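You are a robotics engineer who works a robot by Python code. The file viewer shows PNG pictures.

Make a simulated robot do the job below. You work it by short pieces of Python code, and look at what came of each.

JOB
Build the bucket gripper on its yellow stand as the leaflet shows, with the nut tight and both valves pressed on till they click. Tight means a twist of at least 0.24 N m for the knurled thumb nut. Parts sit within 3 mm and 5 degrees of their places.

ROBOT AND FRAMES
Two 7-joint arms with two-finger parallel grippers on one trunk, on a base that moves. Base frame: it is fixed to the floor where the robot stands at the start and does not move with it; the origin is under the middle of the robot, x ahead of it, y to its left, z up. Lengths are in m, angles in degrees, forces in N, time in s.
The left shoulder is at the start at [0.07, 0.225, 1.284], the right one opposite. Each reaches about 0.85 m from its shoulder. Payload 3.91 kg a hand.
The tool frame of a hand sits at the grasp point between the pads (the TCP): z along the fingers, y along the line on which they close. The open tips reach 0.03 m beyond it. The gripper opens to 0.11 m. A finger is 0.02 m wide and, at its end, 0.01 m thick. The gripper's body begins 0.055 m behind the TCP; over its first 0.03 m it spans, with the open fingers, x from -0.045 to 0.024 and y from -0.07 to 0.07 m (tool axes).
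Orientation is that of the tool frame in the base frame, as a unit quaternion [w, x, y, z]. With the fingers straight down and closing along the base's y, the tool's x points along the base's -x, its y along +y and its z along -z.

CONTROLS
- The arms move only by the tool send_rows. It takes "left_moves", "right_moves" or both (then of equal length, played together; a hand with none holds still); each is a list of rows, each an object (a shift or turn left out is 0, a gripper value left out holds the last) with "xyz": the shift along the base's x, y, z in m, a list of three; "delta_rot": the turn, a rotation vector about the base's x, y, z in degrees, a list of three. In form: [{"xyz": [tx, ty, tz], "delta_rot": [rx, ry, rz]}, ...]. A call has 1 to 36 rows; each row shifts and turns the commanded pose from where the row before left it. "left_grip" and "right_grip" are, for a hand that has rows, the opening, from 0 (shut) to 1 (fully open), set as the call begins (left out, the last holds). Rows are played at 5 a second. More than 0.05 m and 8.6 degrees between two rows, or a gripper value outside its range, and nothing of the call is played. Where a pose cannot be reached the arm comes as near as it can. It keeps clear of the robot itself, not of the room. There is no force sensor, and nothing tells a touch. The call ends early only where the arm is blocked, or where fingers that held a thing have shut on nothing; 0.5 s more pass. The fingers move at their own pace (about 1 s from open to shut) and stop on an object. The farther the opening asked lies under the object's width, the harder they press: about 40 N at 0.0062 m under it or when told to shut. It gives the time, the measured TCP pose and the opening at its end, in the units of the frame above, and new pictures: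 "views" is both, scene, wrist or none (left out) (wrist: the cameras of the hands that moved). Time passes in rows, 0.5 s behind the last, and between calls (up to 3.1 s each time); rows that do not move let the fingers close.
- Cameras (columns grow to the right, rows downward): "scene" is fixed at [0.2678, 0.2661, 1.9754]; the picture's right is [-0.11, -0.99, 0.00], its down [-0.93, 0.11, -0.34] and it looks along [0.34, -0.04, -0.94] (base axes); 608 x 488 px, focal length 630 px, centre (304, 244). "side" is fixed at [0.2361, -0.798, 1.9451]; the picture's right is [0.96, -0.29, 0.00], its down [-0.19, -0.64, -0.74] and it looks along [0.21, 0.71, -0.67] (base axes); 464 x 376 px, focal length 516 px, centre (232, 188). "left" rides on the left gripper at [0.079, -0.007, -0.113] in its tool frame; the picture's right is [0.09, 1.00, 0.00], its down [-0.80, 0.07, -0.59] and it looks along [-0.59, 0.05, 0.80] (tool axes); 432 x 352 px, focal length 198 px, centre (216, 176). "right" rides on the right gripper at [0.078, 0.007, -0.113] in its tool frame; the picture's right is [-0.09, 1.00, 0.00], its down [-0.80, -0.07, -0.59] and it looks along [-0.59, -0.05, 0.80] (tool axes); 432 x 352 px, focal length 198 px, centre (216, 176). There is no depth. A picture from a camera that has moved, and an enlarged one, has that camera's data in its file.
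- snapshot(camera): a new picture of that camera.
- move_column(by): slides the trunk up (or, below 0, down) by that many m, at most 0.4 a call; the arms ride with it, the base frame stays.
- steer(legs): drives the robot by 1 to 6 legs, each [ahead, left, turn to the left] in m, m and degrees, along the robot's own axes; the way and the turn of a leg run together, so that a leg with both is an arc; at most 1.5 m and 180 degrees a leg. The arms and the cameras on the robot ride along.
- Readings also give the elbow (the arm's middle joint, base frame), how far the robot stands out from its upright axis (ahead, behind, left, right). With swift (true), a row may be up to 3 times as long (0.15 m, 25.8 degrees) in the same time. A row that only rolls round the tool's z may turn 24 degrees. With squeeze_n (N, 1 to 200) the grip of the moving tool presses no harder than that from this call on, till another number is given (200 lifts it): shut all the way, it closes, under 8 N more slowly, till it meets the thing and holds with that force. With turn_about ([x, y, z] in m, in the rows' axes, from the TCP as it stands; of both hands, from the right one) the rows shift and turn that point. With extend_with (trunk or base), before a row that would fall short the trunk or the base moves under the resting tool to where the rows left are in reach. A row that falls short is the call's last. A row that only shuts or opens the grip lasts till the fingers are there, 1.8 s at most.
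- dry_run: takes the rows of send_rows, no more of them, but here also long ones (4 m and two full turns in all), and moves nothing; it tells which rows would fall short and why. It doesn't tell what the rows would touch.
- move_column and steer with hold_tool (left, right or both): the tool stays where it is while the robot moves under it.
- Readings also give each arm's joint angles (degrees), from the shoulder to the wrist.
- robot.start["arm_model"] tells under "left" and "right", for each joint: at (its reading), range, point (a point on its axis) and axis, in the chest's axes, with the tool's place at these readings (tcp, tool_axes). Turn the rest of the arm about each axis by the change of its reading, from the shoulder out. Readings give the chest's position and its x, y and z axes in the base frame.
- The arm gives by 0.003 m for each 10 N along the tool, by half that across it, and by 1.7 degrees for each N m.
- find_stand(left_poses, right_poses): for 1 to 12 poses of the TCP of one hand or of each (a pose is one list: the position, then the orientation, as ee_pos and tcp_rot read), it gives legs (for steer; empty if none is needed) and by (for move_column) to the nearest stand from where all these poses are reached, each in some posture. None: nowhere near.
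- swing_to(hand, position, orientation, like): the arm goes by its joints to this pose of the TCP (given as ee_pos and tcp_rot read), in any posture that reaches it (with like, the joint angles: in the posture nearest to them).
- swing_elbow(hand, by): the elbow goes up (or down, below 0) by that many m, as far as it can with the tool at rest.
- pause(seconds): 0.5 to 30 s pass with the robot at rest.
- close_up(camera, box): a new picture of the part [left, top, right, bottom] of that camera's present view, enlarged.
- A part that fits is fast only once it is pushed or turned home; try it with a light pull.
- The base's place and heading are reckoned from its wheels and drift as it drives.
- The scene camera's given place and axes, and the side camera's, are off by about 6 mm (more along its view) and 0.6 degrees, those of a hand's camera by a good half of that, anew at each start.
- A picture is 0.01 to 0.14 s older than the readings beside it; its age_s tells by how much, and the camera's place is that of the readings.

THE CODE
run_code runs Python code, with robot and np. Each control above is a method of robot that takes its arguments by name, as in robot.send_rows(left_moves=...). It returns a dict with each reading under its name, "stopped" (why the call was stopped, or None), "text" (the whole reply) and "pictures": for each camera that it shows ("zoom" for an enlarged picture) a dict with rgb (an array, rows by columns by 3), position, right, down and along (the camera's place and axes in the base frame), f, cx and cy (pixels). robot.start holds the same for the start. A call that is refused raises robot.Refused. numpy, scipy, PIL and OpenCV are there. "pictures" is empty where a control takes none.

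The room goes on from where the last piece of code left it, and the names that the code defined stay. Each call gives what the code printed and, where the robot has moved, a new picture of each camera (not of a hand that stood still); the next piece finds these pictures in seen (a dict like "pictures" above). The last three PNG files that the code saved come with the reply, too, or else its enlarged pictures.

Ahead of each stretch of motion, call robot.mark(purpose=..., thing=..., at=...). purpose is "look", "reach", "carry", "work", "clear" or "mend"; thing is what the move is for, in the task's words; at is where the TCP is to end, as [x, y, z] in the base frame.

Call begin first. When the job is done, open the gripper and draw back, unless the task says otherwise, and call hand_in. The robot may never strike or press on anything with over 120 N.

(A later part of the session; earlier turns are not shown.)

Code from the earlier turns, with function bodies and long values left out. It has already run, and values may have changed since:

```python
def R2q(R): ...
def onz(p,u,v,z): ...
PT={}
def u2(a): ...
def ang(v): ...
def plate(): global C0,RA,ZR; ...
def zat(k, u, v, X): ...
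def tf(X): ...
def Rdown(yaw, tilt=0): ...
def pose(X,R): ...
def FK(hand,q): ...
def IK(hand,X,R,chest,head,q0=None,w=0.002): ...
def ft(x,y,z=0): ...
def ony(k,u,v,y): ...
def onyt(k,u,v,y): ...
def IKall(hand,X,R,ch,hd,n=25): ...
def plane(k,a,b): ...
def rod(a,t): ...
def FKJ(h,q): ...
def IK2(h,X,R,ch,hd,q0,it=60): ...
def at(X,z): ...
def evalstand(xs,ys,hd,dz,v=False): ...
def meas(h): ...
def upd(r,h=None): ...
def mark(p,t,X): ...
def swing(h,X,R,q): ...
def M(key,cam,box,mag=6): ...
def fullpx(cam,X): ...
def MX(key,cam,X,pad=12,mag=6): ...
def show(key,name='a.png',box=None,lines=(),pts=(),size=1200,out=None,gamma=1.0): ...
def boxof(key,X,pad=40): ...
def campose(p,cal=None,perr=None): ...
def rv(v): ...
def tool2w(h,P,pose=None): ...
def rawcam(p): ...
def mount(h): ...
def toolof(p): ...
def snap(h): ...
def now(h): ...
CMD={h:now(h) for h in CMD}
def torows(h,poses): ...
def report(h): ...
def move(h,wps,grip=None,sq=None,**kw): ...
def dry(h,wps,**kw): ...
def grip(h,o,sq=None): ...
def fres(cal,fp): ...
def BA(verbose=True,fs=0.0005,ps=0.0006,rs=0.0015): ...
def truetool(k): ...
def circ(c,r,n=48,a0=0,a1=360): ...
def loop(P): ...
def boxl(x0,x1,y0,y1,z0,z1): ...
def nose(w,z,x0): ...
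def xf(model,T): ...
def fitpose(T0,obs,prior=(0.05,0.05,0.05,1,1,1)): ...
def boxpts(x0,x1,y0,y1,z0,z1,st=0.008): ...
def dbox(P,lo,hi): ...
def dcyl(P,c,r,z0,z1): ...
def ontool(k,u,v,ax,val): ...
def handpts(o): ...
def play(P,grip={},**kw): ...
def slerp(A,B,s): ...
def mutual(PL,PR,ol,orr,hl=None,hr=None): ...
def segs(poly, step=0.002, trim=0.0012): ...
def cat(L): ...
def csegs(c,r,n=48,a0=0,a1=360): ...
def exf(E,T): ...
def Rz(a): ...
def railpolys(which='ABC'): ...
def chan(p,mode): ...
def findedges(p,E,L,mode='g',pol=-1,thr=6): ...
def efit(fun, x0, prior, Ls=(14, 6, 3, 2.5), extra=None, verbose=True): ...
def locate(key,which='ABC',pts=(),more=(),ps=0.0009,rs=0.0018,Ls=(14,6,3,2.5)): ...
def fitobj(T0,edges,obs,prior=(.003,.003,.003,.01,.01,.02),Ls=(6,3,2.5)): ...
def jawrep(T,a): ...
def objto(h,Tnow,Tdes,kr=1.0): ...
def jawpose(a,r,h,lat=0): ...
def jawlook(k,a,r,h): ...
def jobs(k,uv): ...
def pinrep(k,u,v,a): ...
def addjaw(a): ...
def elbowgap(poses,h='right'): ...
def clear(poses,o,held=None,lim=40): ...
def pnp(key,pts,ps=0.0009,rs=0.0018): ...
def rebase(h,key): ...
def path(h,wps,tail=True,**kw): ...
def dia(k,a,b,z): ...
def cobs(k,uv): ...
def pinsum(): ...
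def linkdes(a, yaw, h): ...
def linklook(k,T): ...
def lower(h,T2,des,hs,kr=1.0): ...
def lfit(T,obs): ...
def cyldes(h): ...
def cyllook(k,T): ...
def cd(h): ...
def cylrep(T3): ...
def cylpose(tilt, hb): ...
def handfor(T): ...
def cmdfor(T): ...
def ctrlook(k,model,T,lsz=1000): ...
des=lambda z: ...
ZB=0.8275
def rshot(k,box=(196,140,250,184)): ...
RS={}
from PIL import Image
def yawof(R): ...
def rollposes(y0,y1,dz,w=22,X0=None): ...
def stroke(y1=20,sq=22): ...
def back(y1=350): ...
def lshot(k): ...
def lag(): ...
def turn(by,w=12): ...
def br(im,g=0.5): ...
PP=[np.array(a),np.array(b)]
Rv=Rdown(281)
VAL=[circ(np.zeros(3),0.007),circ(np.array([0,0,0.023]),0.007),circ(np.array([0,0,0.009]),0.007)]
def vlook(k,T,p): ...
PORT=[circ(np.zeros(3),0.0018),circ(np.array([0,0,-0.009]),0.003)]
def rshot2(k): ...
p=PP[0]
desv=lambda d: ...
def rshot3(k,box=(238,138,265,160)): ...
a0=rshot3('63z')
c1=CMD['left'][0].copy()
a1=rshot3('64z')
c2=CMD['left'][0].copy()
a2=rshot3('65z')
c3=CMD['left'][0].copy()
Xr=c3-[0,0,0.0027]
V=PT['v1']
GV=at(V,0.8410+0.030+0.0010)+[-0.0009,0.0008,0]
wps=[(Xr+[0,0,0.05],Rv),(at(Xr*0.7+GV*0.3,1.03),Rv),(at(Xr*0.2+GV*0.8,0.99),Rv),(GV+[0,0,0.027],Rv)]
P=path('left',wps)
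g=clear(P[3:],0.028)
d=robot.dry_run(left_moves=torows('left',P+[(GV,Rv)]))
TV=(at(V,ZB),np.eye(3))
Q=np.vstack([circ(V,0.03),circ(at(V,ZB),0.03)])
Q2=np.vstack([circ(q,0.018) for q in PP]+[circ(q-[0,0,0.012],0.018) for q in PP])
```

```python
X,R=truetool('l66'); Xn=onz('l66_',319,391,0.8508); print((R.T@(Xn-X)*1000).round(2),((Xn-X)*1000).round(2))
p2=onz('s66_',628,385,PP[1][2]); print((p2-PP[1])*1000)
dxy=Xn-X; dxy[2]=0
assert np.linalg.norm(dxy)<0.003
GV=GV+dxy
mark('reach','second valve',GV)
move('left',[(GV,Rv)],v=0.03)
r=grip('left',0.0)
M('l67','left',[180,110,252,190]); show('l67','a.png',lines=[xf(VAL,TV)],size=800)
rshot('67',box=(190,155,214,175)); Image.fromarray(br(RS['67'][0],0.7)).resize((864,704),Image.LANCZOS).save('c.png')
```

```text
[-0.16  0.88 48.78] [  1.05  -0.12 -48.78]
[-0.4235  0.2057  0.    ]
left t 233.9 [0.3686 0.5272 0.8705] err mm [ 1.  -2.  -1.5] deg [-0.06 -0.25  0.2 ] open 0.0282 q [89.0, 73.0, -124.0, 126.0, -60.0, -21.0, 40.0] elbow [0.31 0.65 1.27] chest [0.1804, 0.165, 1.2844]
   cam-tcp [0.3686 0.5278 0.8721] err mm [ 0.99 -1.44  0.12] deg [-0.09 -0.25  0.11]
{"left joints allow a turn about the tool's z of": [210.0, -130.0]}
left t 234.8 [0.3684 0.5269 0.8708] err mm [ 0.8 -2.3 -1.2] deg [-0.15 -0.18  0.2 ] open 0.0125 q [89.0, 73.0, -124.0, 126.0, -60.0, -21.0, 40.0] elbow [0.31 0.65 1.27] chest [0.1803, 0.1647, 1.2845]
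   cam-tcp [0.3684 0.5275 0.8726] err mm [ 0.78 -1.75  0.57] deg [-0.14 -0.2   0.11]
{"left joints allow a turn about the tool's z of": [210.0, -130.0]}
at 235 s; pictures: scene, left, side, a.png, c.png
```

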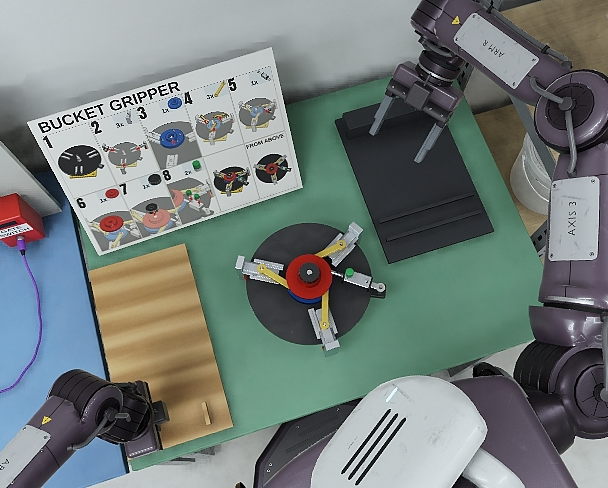

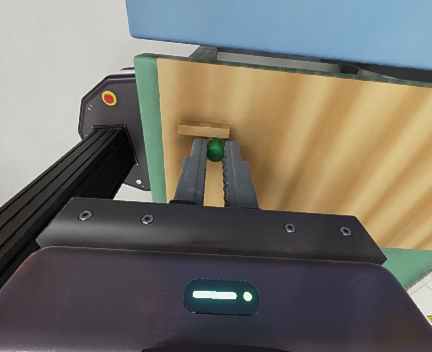

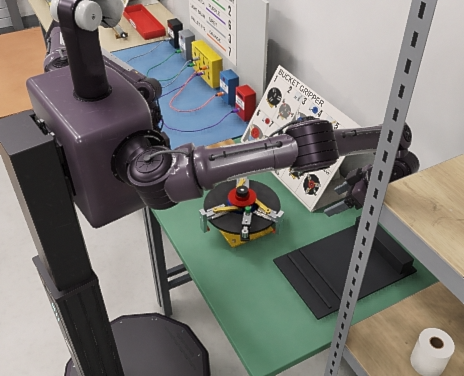

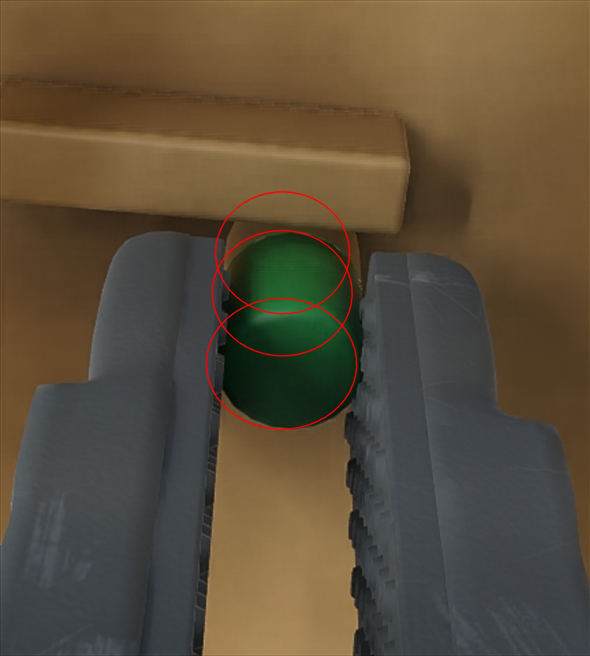

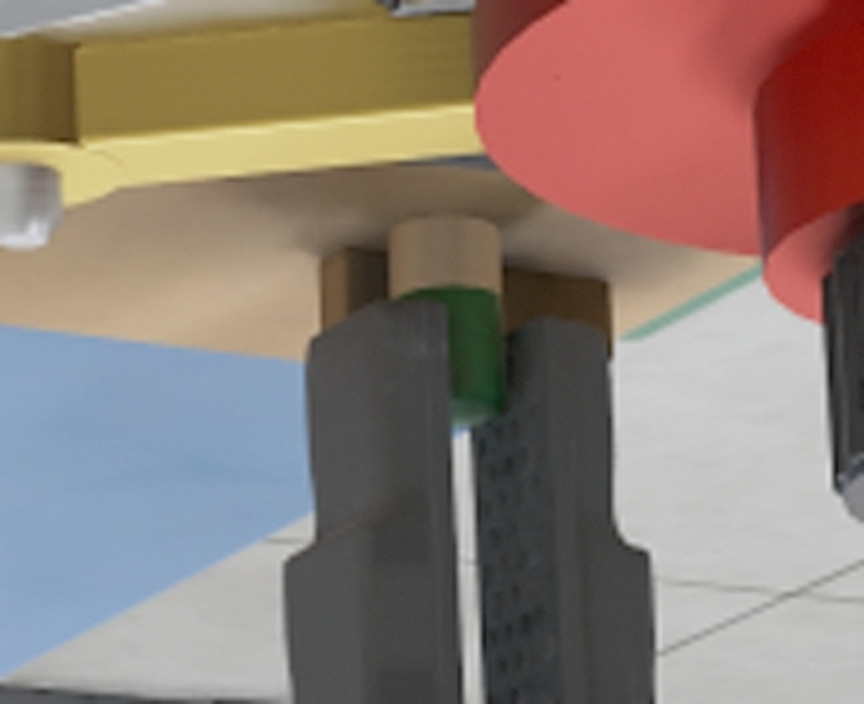

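```python
X,R=truetool('l67'); Xn=onz('l67_',291,363,0.8512); off=Xn-X; print((R.T@off*1000).round(2))
X,R=truetool('l60'); Xn=onz('l60_',290,408,0.8504); off0=Xn-X; print((R.T@off0*1000).round(2))
PP[1]=p2; p=PP[1]
dd=off-off0
H=p+[-0.0012-dd[0],0.001-dd[1],0.004+0.0442+0.0003]
wps=[(GV+[0,0,0.05],Rv),(at(GV*0.75+H*0.25,1.01),Rv),(at(GV*0.3+H*0.7,1.04),Rv),(H+[0,0,0.038],Rv),(H,Rv)]
held=np.vstack([circ(np.array([0,0,0.045]),0.007)])
P=path('left',wps); g=clear(P[2:-4],0.014,held)
gv=min(np.hypot(max(0,np.linalg.norm((q[0]-PP[0])[:2])-0.014),max(0,q[0][2]-0.045-0.954)) for q in P); print('gap to first valve',gv)
d=robot.dry_run(left_moves=torows('left',P+[(H-[0,0,0.022],Rv)])); print(d['text'][:300])
assert 'every row is in reach' in d['text'] and min(g.values(),default=99)>12 and gv>0.012
mark('carry','second valve',H)
r=move('left',wps)
TV=desv(0.004)
vlook('68',TV,p)
```

```text
[ 2.06  0.04 21.36]
[ 0.06  0.15 16.69]
clear {}
gap to first valve 0.01895553387329231
every row is in reach
left t 239.6 [0.5549 0.1313 0.9868] err mm [-0.7 -0.3 -1.4] deg [ 0.02 -0.16  0.2 ] open 0.0125 q [105.0, -16.0, -108.0, 87.0, -68.0, 15.0, 96.0] elbow [0.53 0.29 1.35] chest [0.1825, 0.161, 1.2837]
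   cam-tcp [0.5559 0.1293 0.9871] err mm [ 0.34 -2.3  -1.05] deg [-0.12 -0.13  0.09]
{"left joints allow a turn about the tool's z of": [50.0, -80.0]}
  edges [(0, 58, None, None), (0, 58, None, None), (26, 58, -0.01, 0.24), (50, 58, 0.22, 0.33), (26, 58, 0.28, 0.42), (0, 58, None, None)]
  located l68 [0.33 1.36 0.08] [0.07 0.02 0.13] sd [0.31 0.31 0.2 ]
  true-cmd mm [ 0.8  -0.76 -1.07] deg [-0.04 -0.11  0.22]
  edges [(5, 58, 0.82, 0.82), (57, 58, -0.41, 0.41), (41, 58, 0.3, 0.43), (21, 58, 0.01, 0.16), (26, 58, -0.42, 0.42), (7, 58, -0.52, 0.65)]
  located r68 [0.11 0.43 0.05] [ 0.03 -0.   -0.01] sd [0.6  0.59 0.57]
  true-cmd mm [ 0.13 -1.34 -1.29] deg [0.18 0.3  0.07]
at 240 s; pictures: scene, left, side, a.png, b.png, c.png
```

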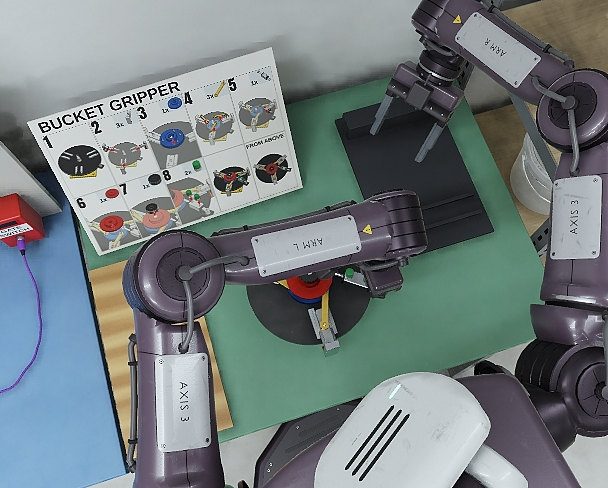

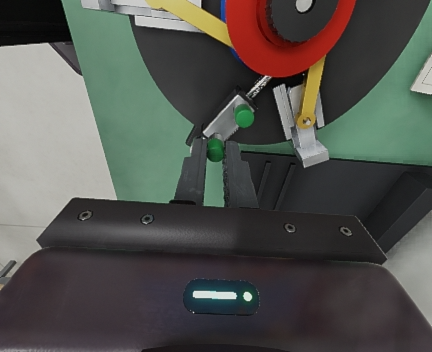

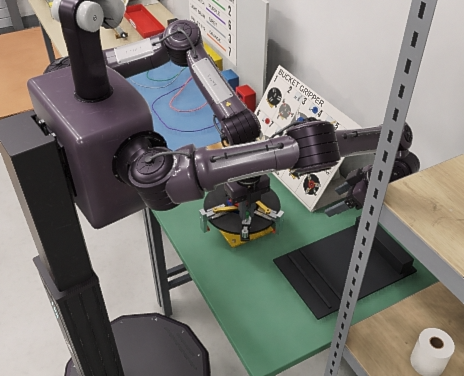

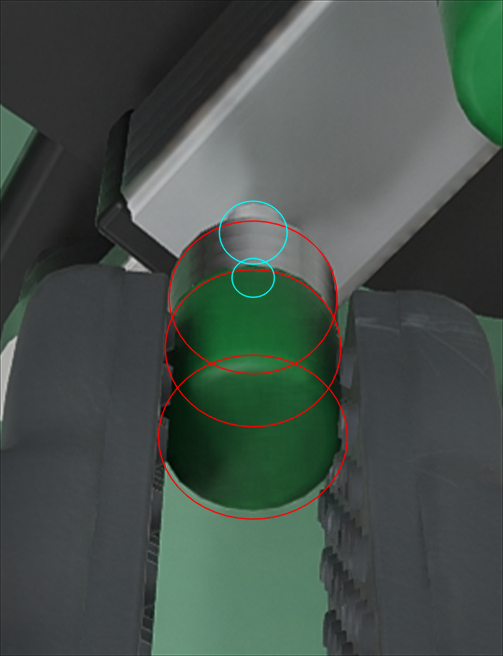

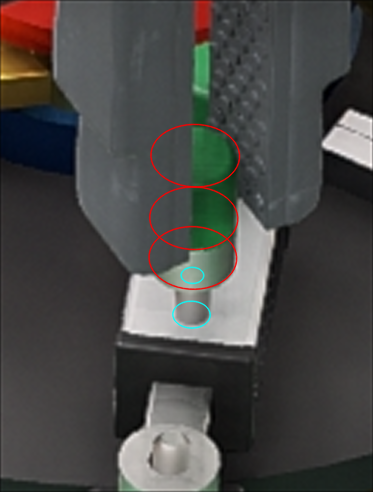

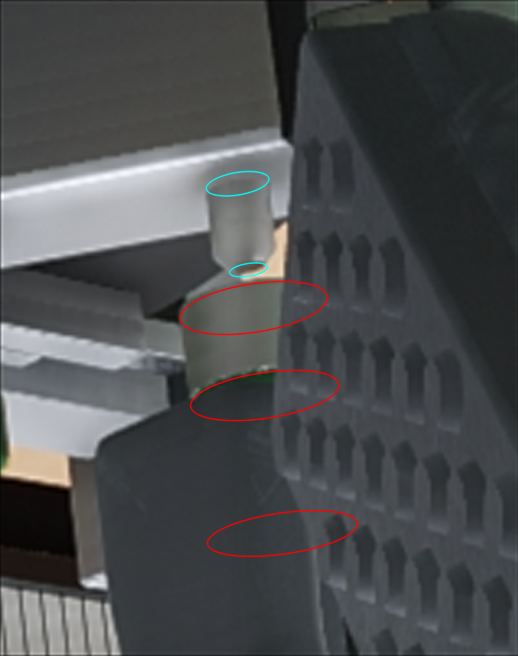

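```python
T2=(TV[0]+[-0.0001,0.0001,-0.0004],np.eye(3))
mark('carry','second valve',objto('left',T2,desv(-0.0035),0)[0])
lower('left',T2,desv,[0.002,0.0,-0.002,-0.0035],kr=0)
rshot2('69')
vlook('69',desv(-0.0022),p)
```

```text
left t 240.6 [0.5566 0.1316 0.9813] err mm [0.9 0.1 0.2] deg [-0.06 -0.25  0.2 ] open 0.0125 q [104.0, -16.0, -109.0, 87.0, -68.0, 14.0, 96.0] elbow [0.53 0.29 1.35] chest [0.1824, 0.1608, 1.2837]
   cam-tcp [0.5559 0.1314 0.9818] err mm [ 0.26 -0.1   0.7 ] deg [-0.05 -0.24  0.24]
{"left joints allow a turn about the tool's z of": [50.0, -80.0]}
  edges [(0, 58, None, None), (0, 58, None, None), (26, 58, -0.02, 0.24), (50, 58, 0.21, 0.23), (26, 58, 0.29, 0.52), (0, 58, None, None)]
  located l69 [ 0.62 -0.32 -0.05] [-0.    0.01  0.  ] sd [0.3  0.3  0.18]
  true-cmd mm [ 0.87 -0.42  0.65] deg [-0.05 -0.23  0.25]
  edges [(5, 58, 0.77, 0.77), (57, 58, -0.41, 0.41), (38, 58, 0.3, 0.46), (21, 58, -0.01, 0.36), (25, 58, -0.43, 0.43), (6, 58, -0.53, 1.04)]
  located r69 [0.08 0.49 0.13] [ 0.03 -0.   -0.  ] sd [0.62 0.6  0.58]
  true-cmd mm [ 0.12 -1.46 -1.21] deg [0.19 0.29 0.06]
at 241 s; pictures: scene, left, side, a.png, b.png, c.png
```

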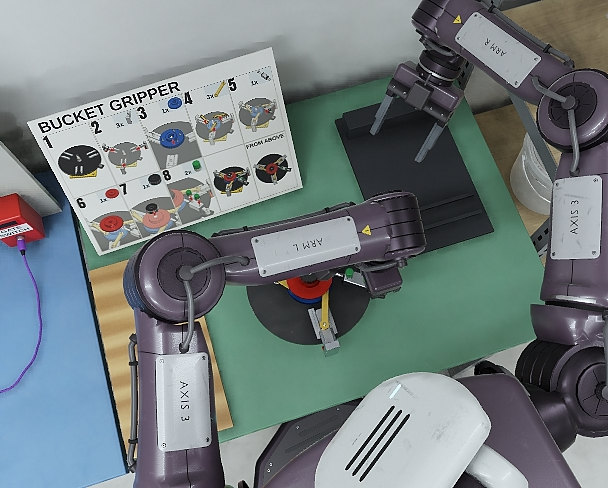

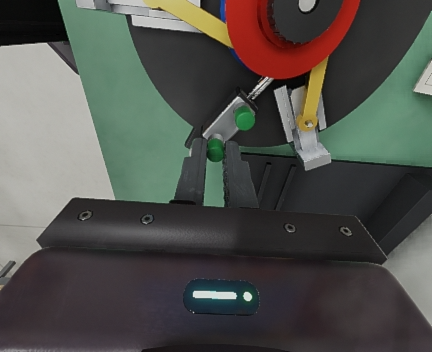

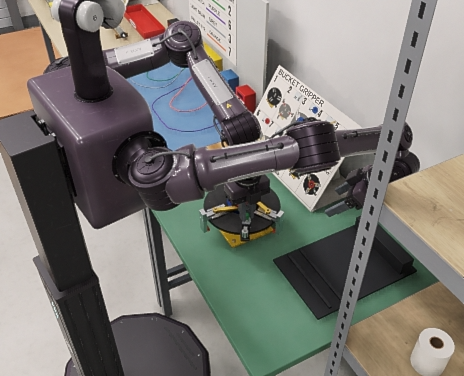

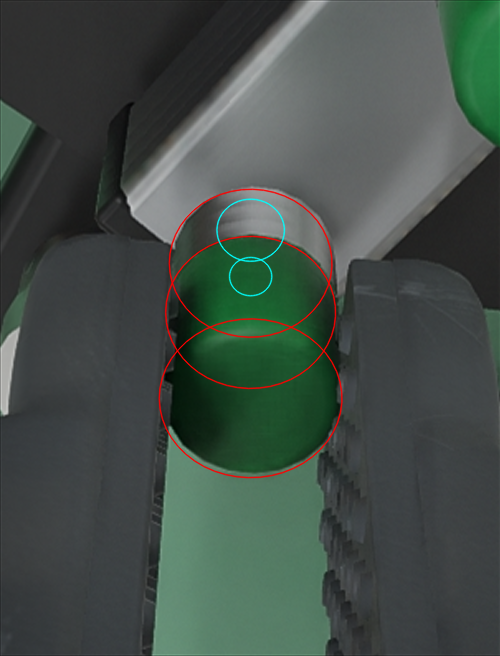

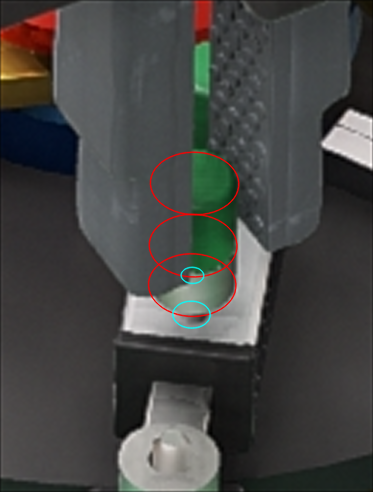

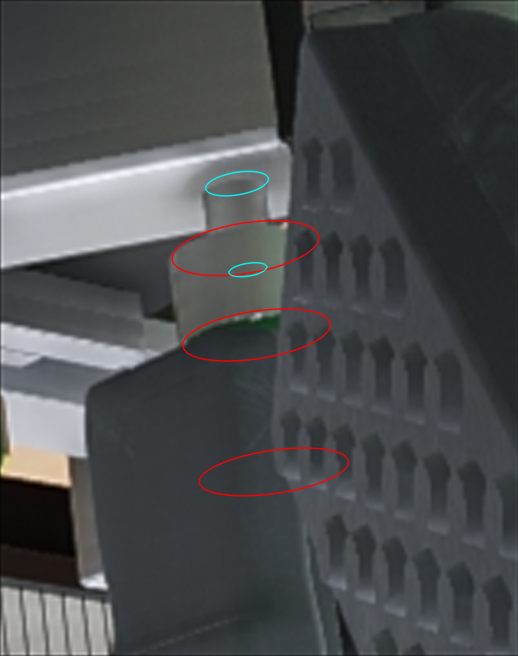

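```python
c0=CMD['left'][0].copy()
mark('work','second valve',c0-[0,0,0.012])
r=play({'left':[(c0-[0,0,d],Rv) for d in (0.0015,0.0033,0.0052,0.0071,0.009,0.0107,0.012)]})
rshot2('70')
vlook('70',desv(-0.0088),p)
Image.fromarray(np.hstack([RS[k][0] for k in ('69','70')])).resize((1728,704),Image.LANCZOS).save('b.png')
```

```text
left t 242.2 [0.5562 0.1303 0.9757] err mm [ 0.5 -1.2  6.6] deg [ 0.1  -0.23  0.2 ] open 0.0125 q [103.0, -17.0, -110.0, 86.0, -67.0, 14.0, 96.0] elbow [0.53 0.29 1.34] chest [0.1807, 0.1621, 1.2844]
   cam-tcp [0.5571 0.1303 0.9764] err mm [ 1.44 -1.15  7.36] deg [-0.07 -0.33  0.25]
{"left joints allow a turn about the tool's z of": [40.0, -80.0]}
  edges [(0, 58, None, None), (0, 58, None, None), (26, 58, 0.01, 0.12), (50, 58, 0.33, 0.37), (24, 58, 0.21, 0.59), (0, 58, None, None)]
  located l70 [-0.45  0.6  -1.07] [0.05 0.08 0.06] sd [0.29 0.29 0.18]
  true-cmd mm [ 0.93 -0.43  6.21] deg [-0.02 -0.25  0.31]
  edges [(6, 58, 0.58, 0.58), (55, 58, -0.43, 0.43), (40, 58, 0.42, 0.46), (21, 58, -0.04, 0.21), (16, 58, -0.37, 0.37), (7, 58, -0.58, 1.11)]
  located r70 [-0.56 -0.33 -0.01] [-0.   -0.02  0.1 ] sd [0.62 0.59 0.57]
  true-cmd mm [ 0.05 -1.3  -1.11] deg [0.16 0.35 0.12]
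at 242 s; pictures: scene, left, side, a.png, c.png, b.png
```

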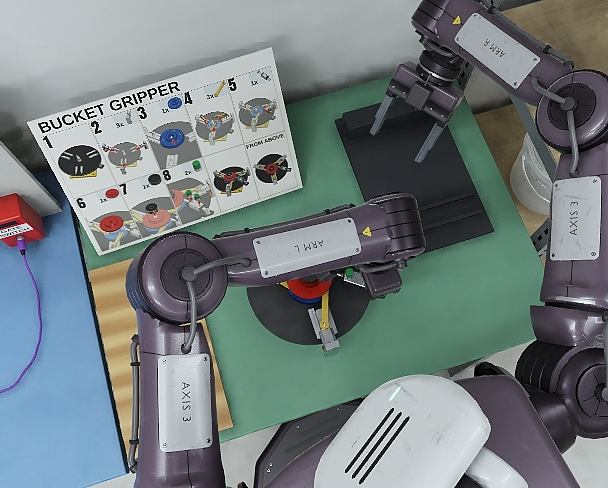

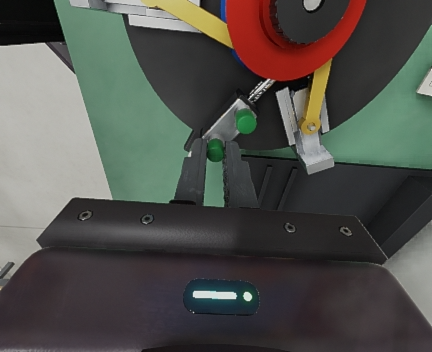

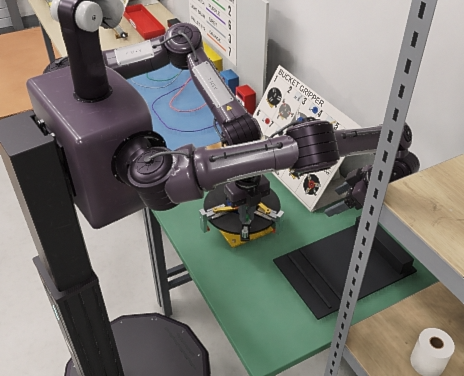

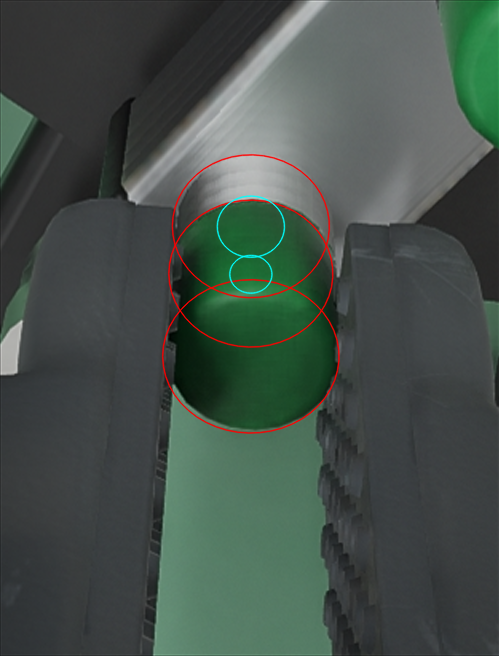

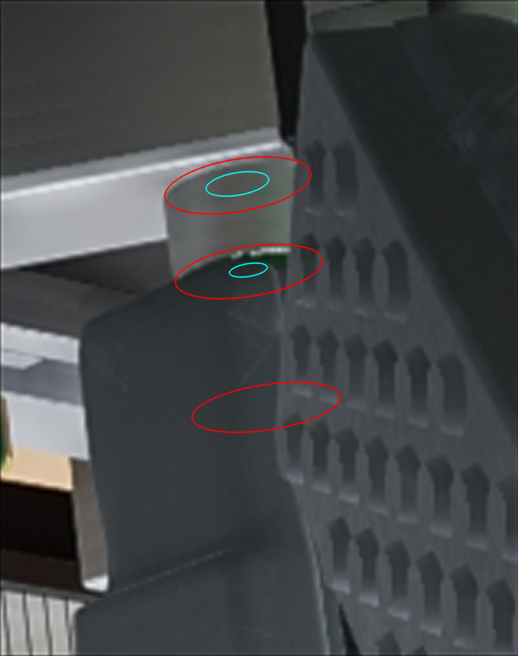

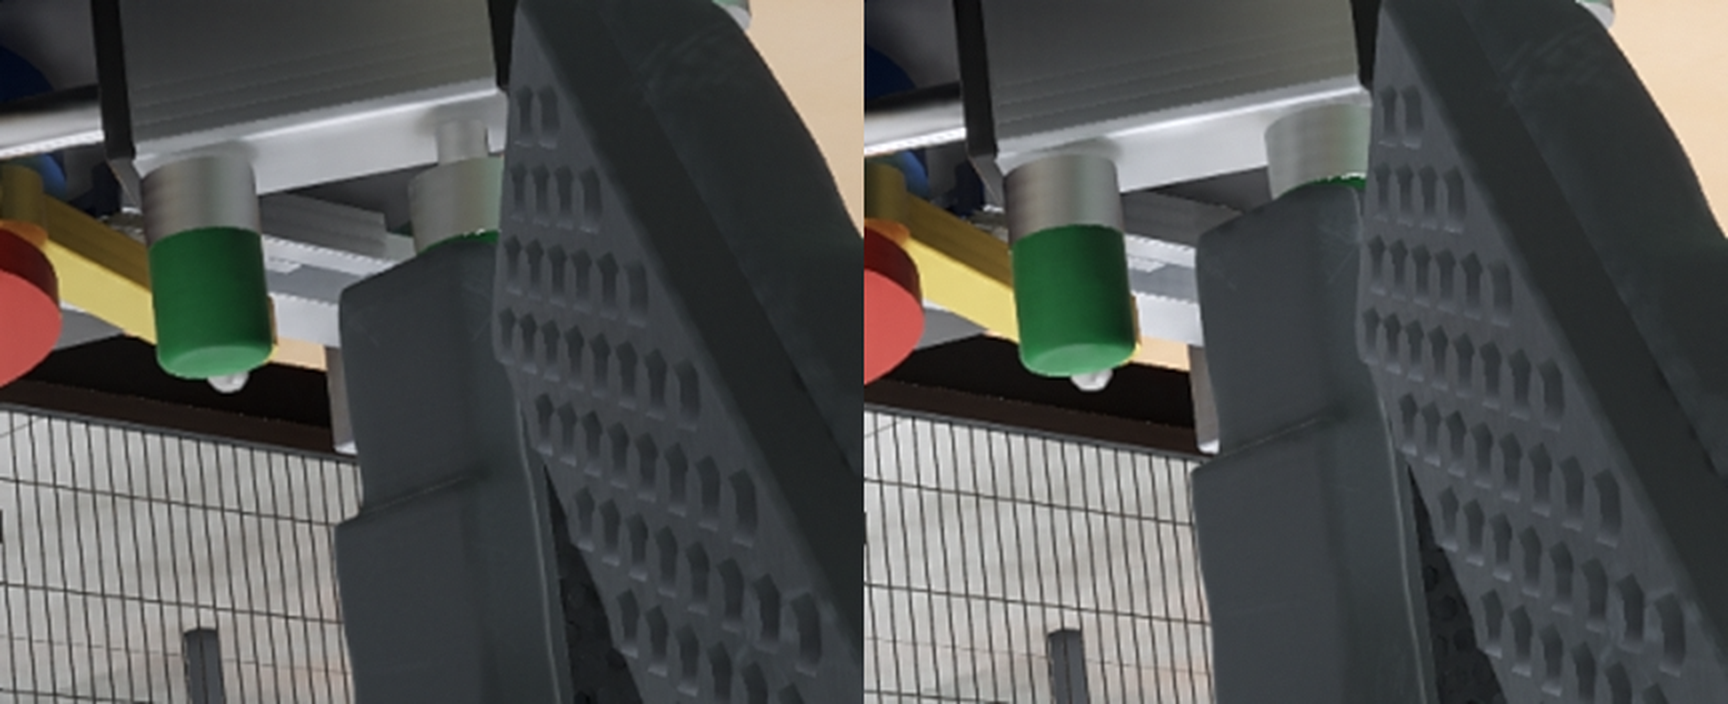

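```python
c2=CMD['left'][0].copy()
mark('work','second valve',c2+[0,0,0.0092])
r=play({'left':[(c2+[0,0,d],Rv) for d in (0.003,0.006,0.008,0.0092)]})
rshot2('71')
vlook('71',desv(-0.0088),p)
Image.fromarray(np.hstack([RS[k][0] for k in ('70','71')])).resize((1728,704),Image.LANCZOS).save('c.png')
```

```text
left t 243.3 [0.5556 0.1315 0.9772] err mm [-0.1  0.  -1.1] deg [-0.06 -0.25  0.2 ] open 0.0125 q [103.0, -17.0, -109.0, 87.0, -68.0, 14.0, 96.0] elbow [0.53 0.29 1.34] chest [0.182, 0.1617, 1.2836]
   cam-tcp [0.5563 0.1291 0.9778] err mm [ 0.6  -2.44 -0.43] deg [-0.05 -0.17  0.15]
{"left joints allow a turn about the tool's z of": [50.0, -80.0]}
  edges [(0, 58, None, None), (0, 58, None, None), (27, 58, -0.01, 0.09), (50, 58, 0.21, 0.22), (24, 58, 0.23, 0.31), (0, 58, None, None)]
  located l71 [ 0.11  1.53 -0.14] [0.08 0.03 0.1 ] sd [0.3  0.29 0.19]
  true-cmd mm [ 0.77 -0.73 -0.68] deg [ 0.03 -0.14  0.24]
  edges [(6, 58, 0.5, 0.5), (56, 58, -0.41, 0.41), (43, 58, 0.28, 0.41), (21, 58, -0.24, 0.24), (19, 58, -0.53, 0.58), (8, 58, -0.5, 1.06)]
  located r71 [-0.31  0.54  0.13] [ 0.01  0.01 -0.01] sd [0.62 0.6  0.58]
  true-cmd mm [ 1.6  -1.83 -0.57] deg [0.16 0.34 0.18]
at 243 s; pictures: scene, side, a.png, b.png, c.png
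```

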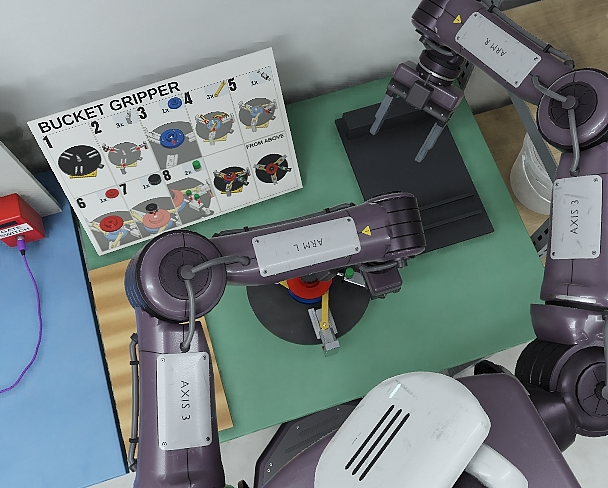

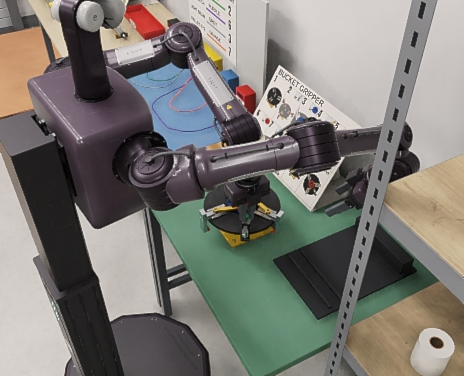

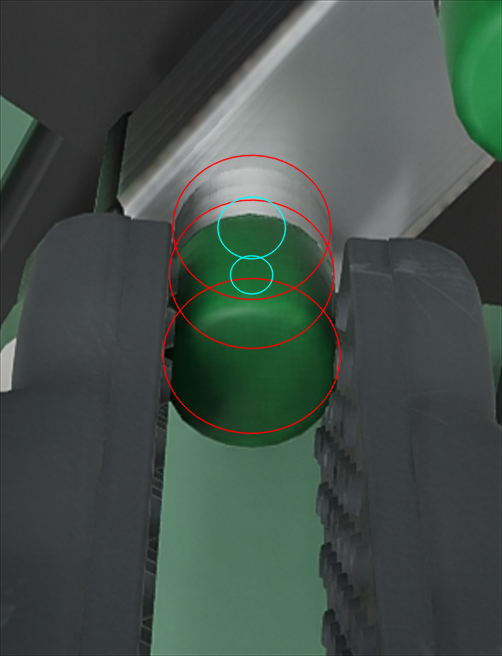

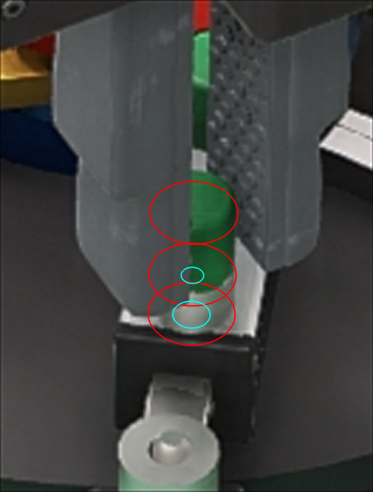

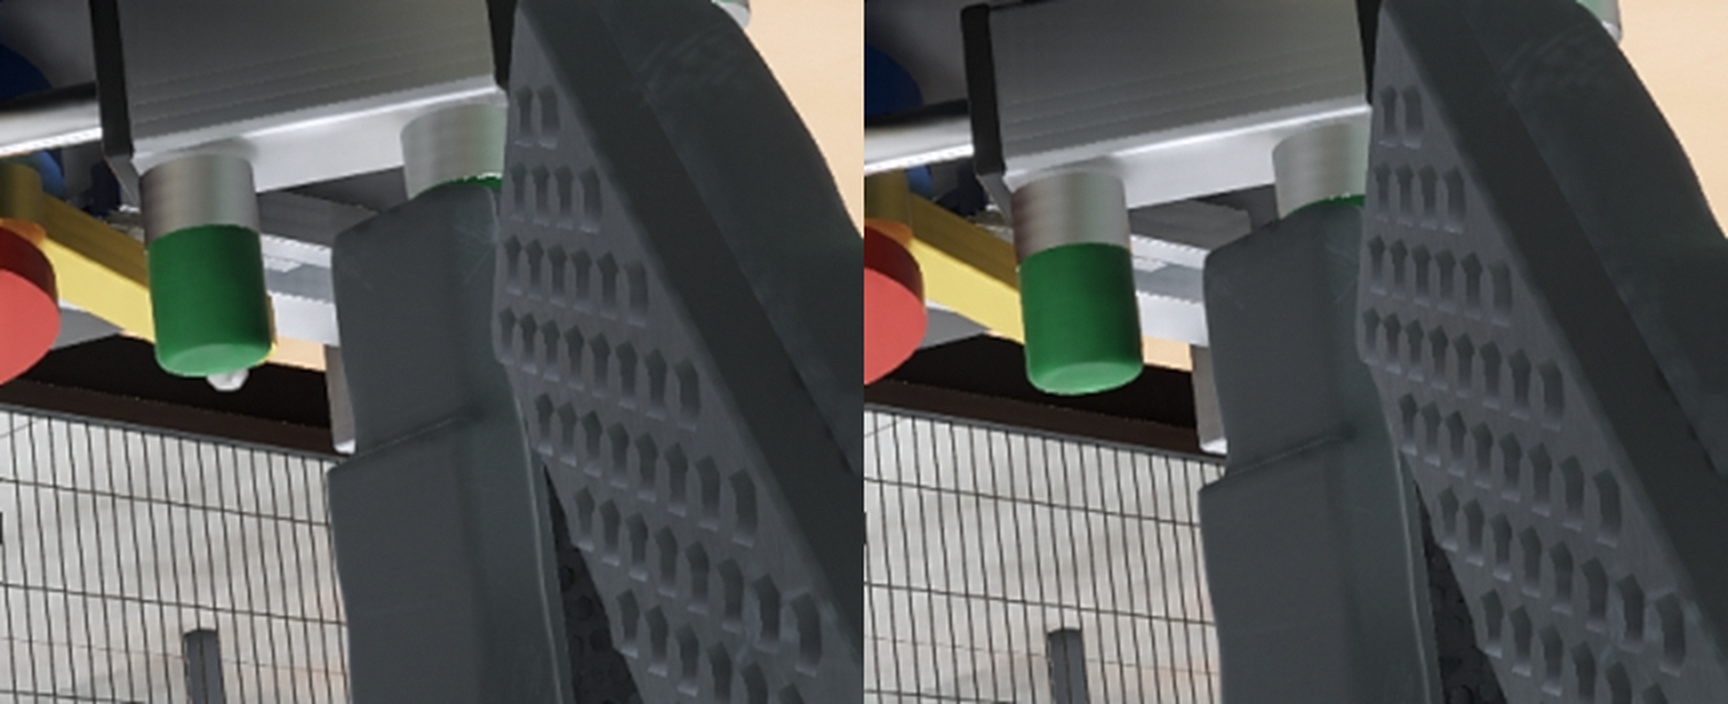

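```python
c3=CMD['left'][0].copy(); Xr=c3-[0,0,0.0031]
mark('work','second valve',Xr)
play({'left':[(c3-[0,0,0.0018],Rv),(Xr,Rv)]})
E=np.array([0.50,0.45,1.08])
mark('clear','second valve',E)
grip('left',0.03)
wps=[(Xr+[0,0,0.06],Rv),(at(Xr*0.65+E*0.35,1.075),Rv),(E,Rv)]
P=path('left',wps); g=clear(P[3:],0.08)
d=robot.dry_run(left_moves=torows('left',P)); assert 'every row is in reach' in d['text'] and min(g.values(),default=99)>12
print([ (q[0]-Xr).round(3).tolist() for q in P[:5]])
```

```text
left t 243.9 [0.5584 0.1309 0.9762] err mm [ 2.7 -0.6  1. ] deg [-0.15 -0.18  0.2 ] open 0.0125 q [103.0, -17.0, -110.0, 86.0, -67.0, 14.0, 96.0] elbow [0.53 0.29 1.34] chest [0.1817, 0.1617, 1.2837]
   cam-tcp [0.5566 0.1301 0.9768] err mm [ 0.89 -1.36  1.63] deg [-0.1  -0.14  0.11]
{"left joints allow a turn about the tool's z of": [40.0, -80.0]}
left t 244.7 [0.556  0.131  0.9746] err mm [ 0.3 -0.5 -0.6] deg [-0.09  0.07  0.2 ] open 0.0306 q [103.0, -17.0, -110.0, 87.0, -67.0, 14.0, 96.0] elbow [0.53 0.29 1.34] chest [0.1817, 0.1618, 1.2837]
   cam-tcp [0.5551 0.1319 0.9761] err mm [-0.53  0.39  0.97] deg [-0.08 -0.06  0.14]
{"left joints allow a turn about the tool's z of": [40.0, -80.0]}
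clear {}
[[-0.0, 0.0, 0.011], [-0.0, 0.0, 0.037], [-0.003, 0.017, 0.065], [-0.009, 0.053, 0.079], [-0.016, 0.089, 0.092]]
at 245 s; pictures: scene, left, side
```

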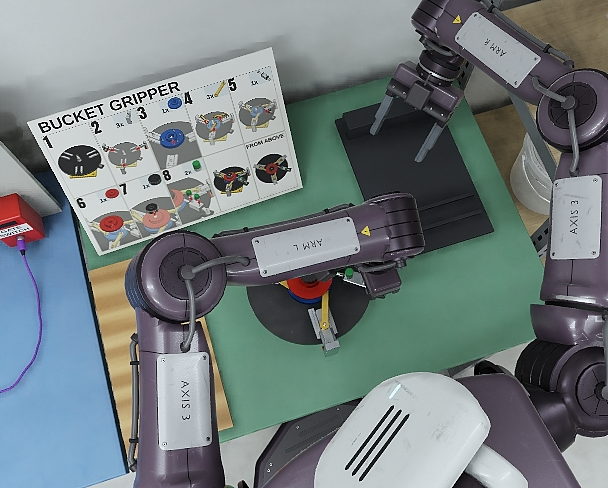

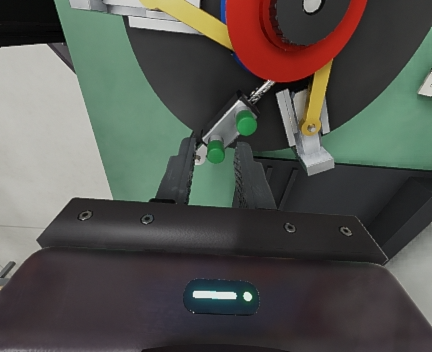

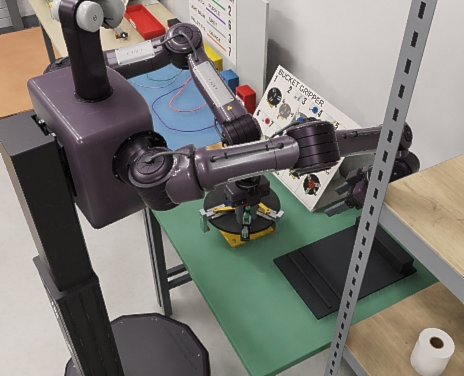

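```python
r=move('left',wps,grip=0.08)
M('s72','scene',[230,210,395,360]); show('s72','a.png',size=1000)
M('d72','side',[195,170,290,255]); show('d72','b.png',size=1000)
M('r72','right',[140,100,320,200]); show('r72','c.png',size=1300)
Image.open('c.png').rotate(180).save('c.png')
```

```text
left t 248.0 [0.5001 0.45   1.0785] err mm [ 0.1  0.  -1.5] deg [ 0.09 -0.07  0.2 ] open 0.0794 q [125.0, 43.0, -118.0, 123.0, -74.0, 19.0, 69.0] elbow [0.41 0.58 1.41] chest [0.1803, 0.1631, 1.2834]
   cam-tcp [0.5008 0.4485 1.0795] err mm [ 0.83 -1.52 -0.55] deg [0.03 0.01 0.08]
{"left joints allow a turn about the tool's z of": [250.0, -100.0]}
at 248 s; pictures: scene, left, side, a.png, b.png, c.png
```

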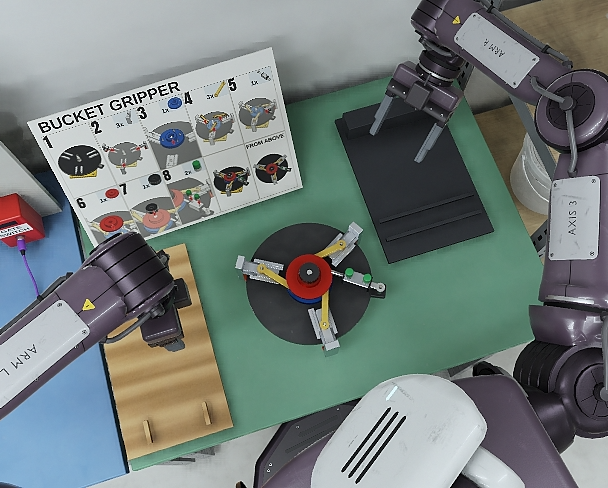

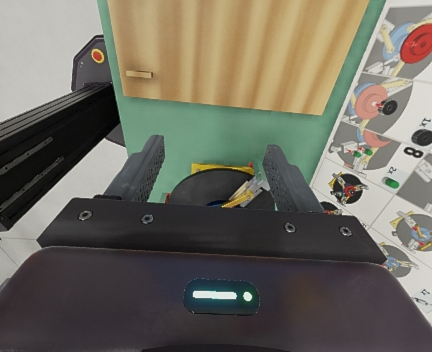

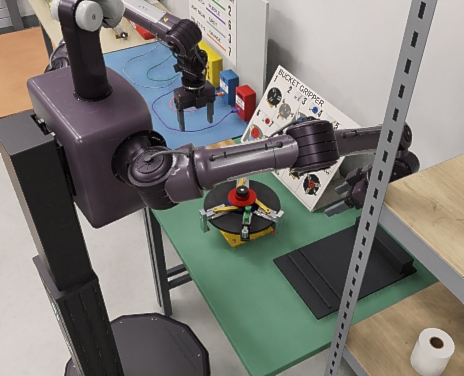

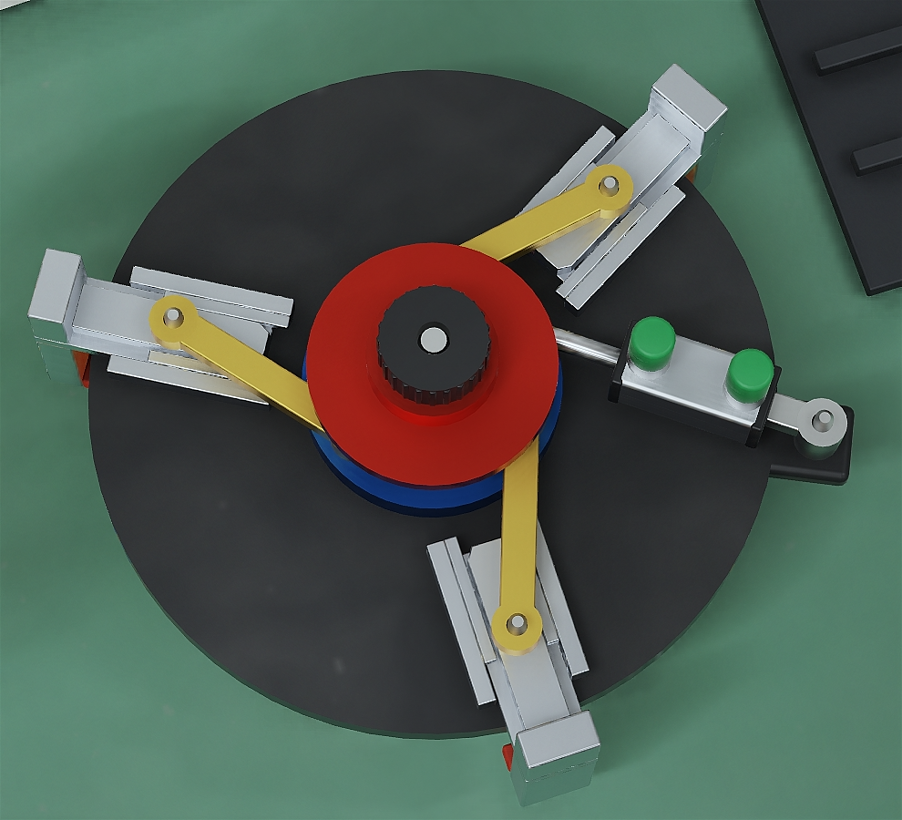

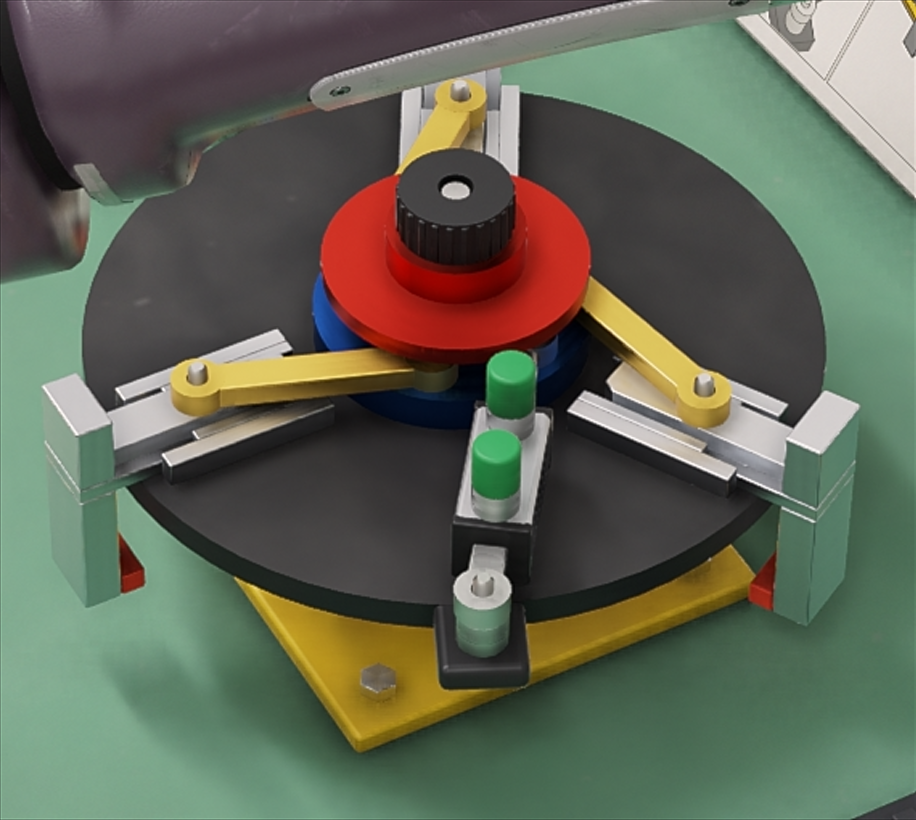

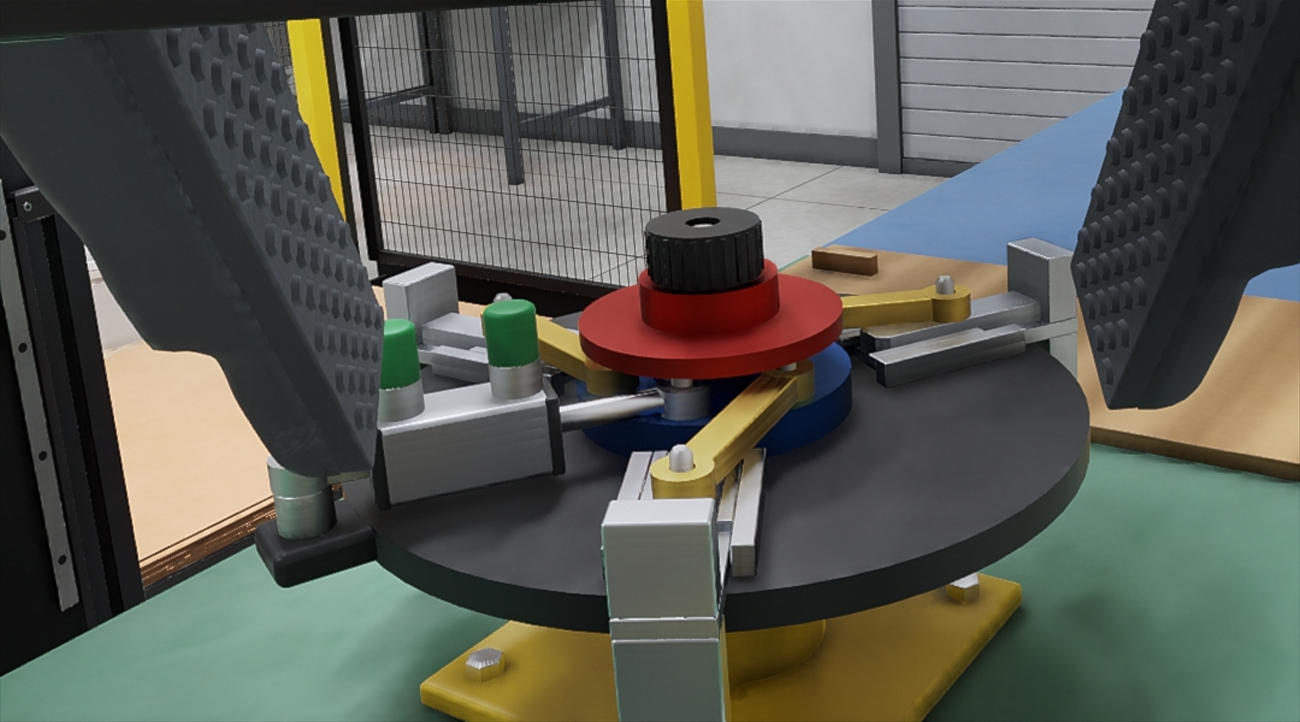

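```python
rshot('72'); rshot2('72b')
Image.fromarray(br(np.vstack([np.hstack([RS['59'][0],RS['72'][0]]),np.hstack([RS['70'][0],RS['72b'][0]])]),0.7)).resize((1296,1056),Image.LANCZOS).save('c.png')
```

```text
at 248 s; pictures: c.png
```

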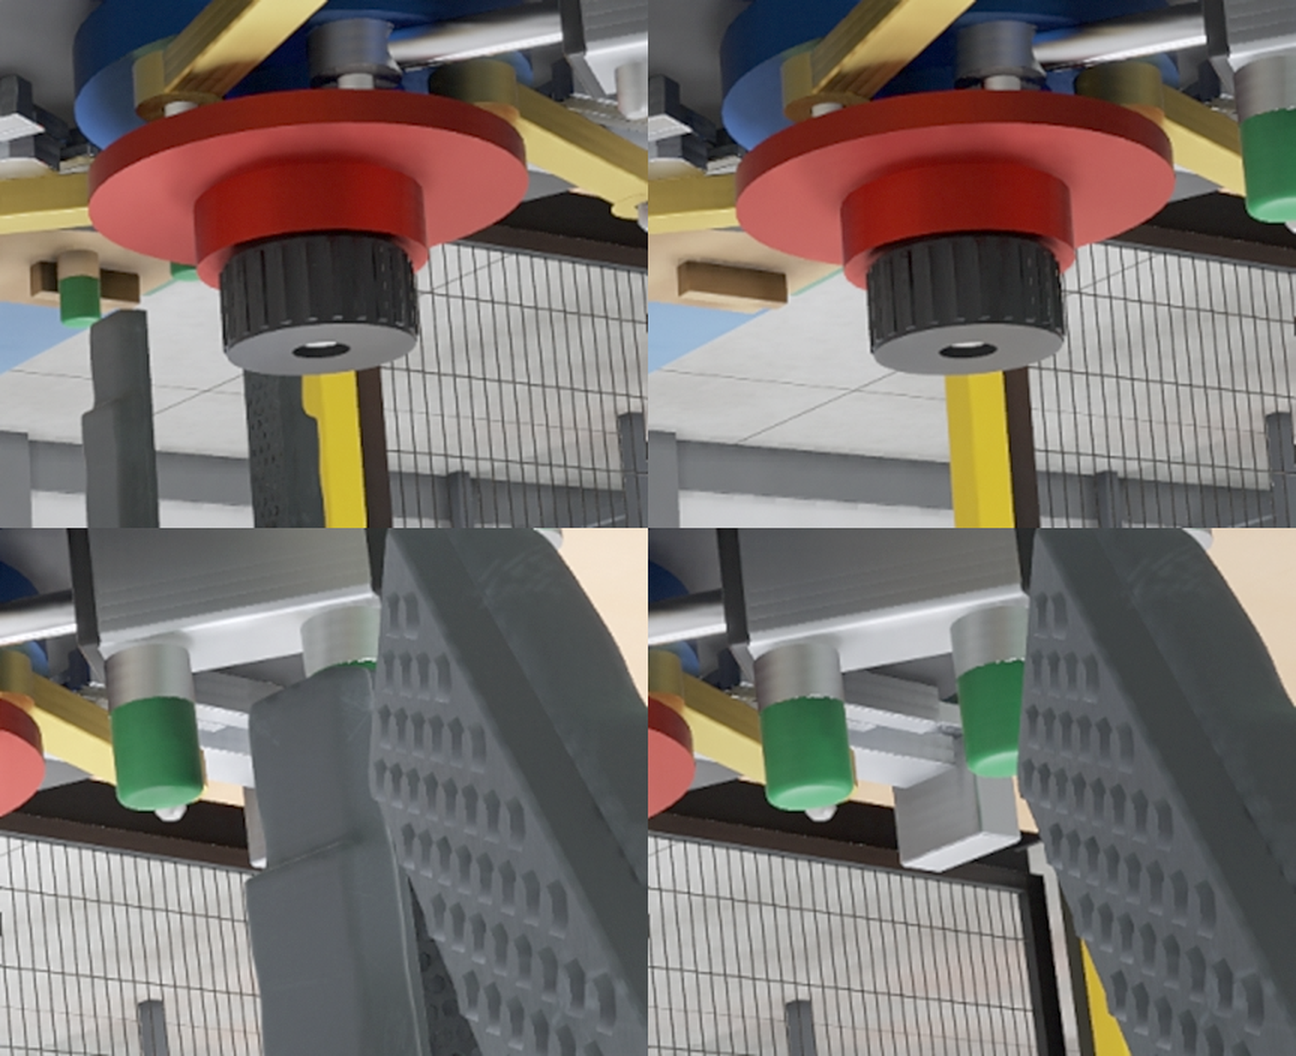

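Request:
hand_in()

```text
Handed in.
```

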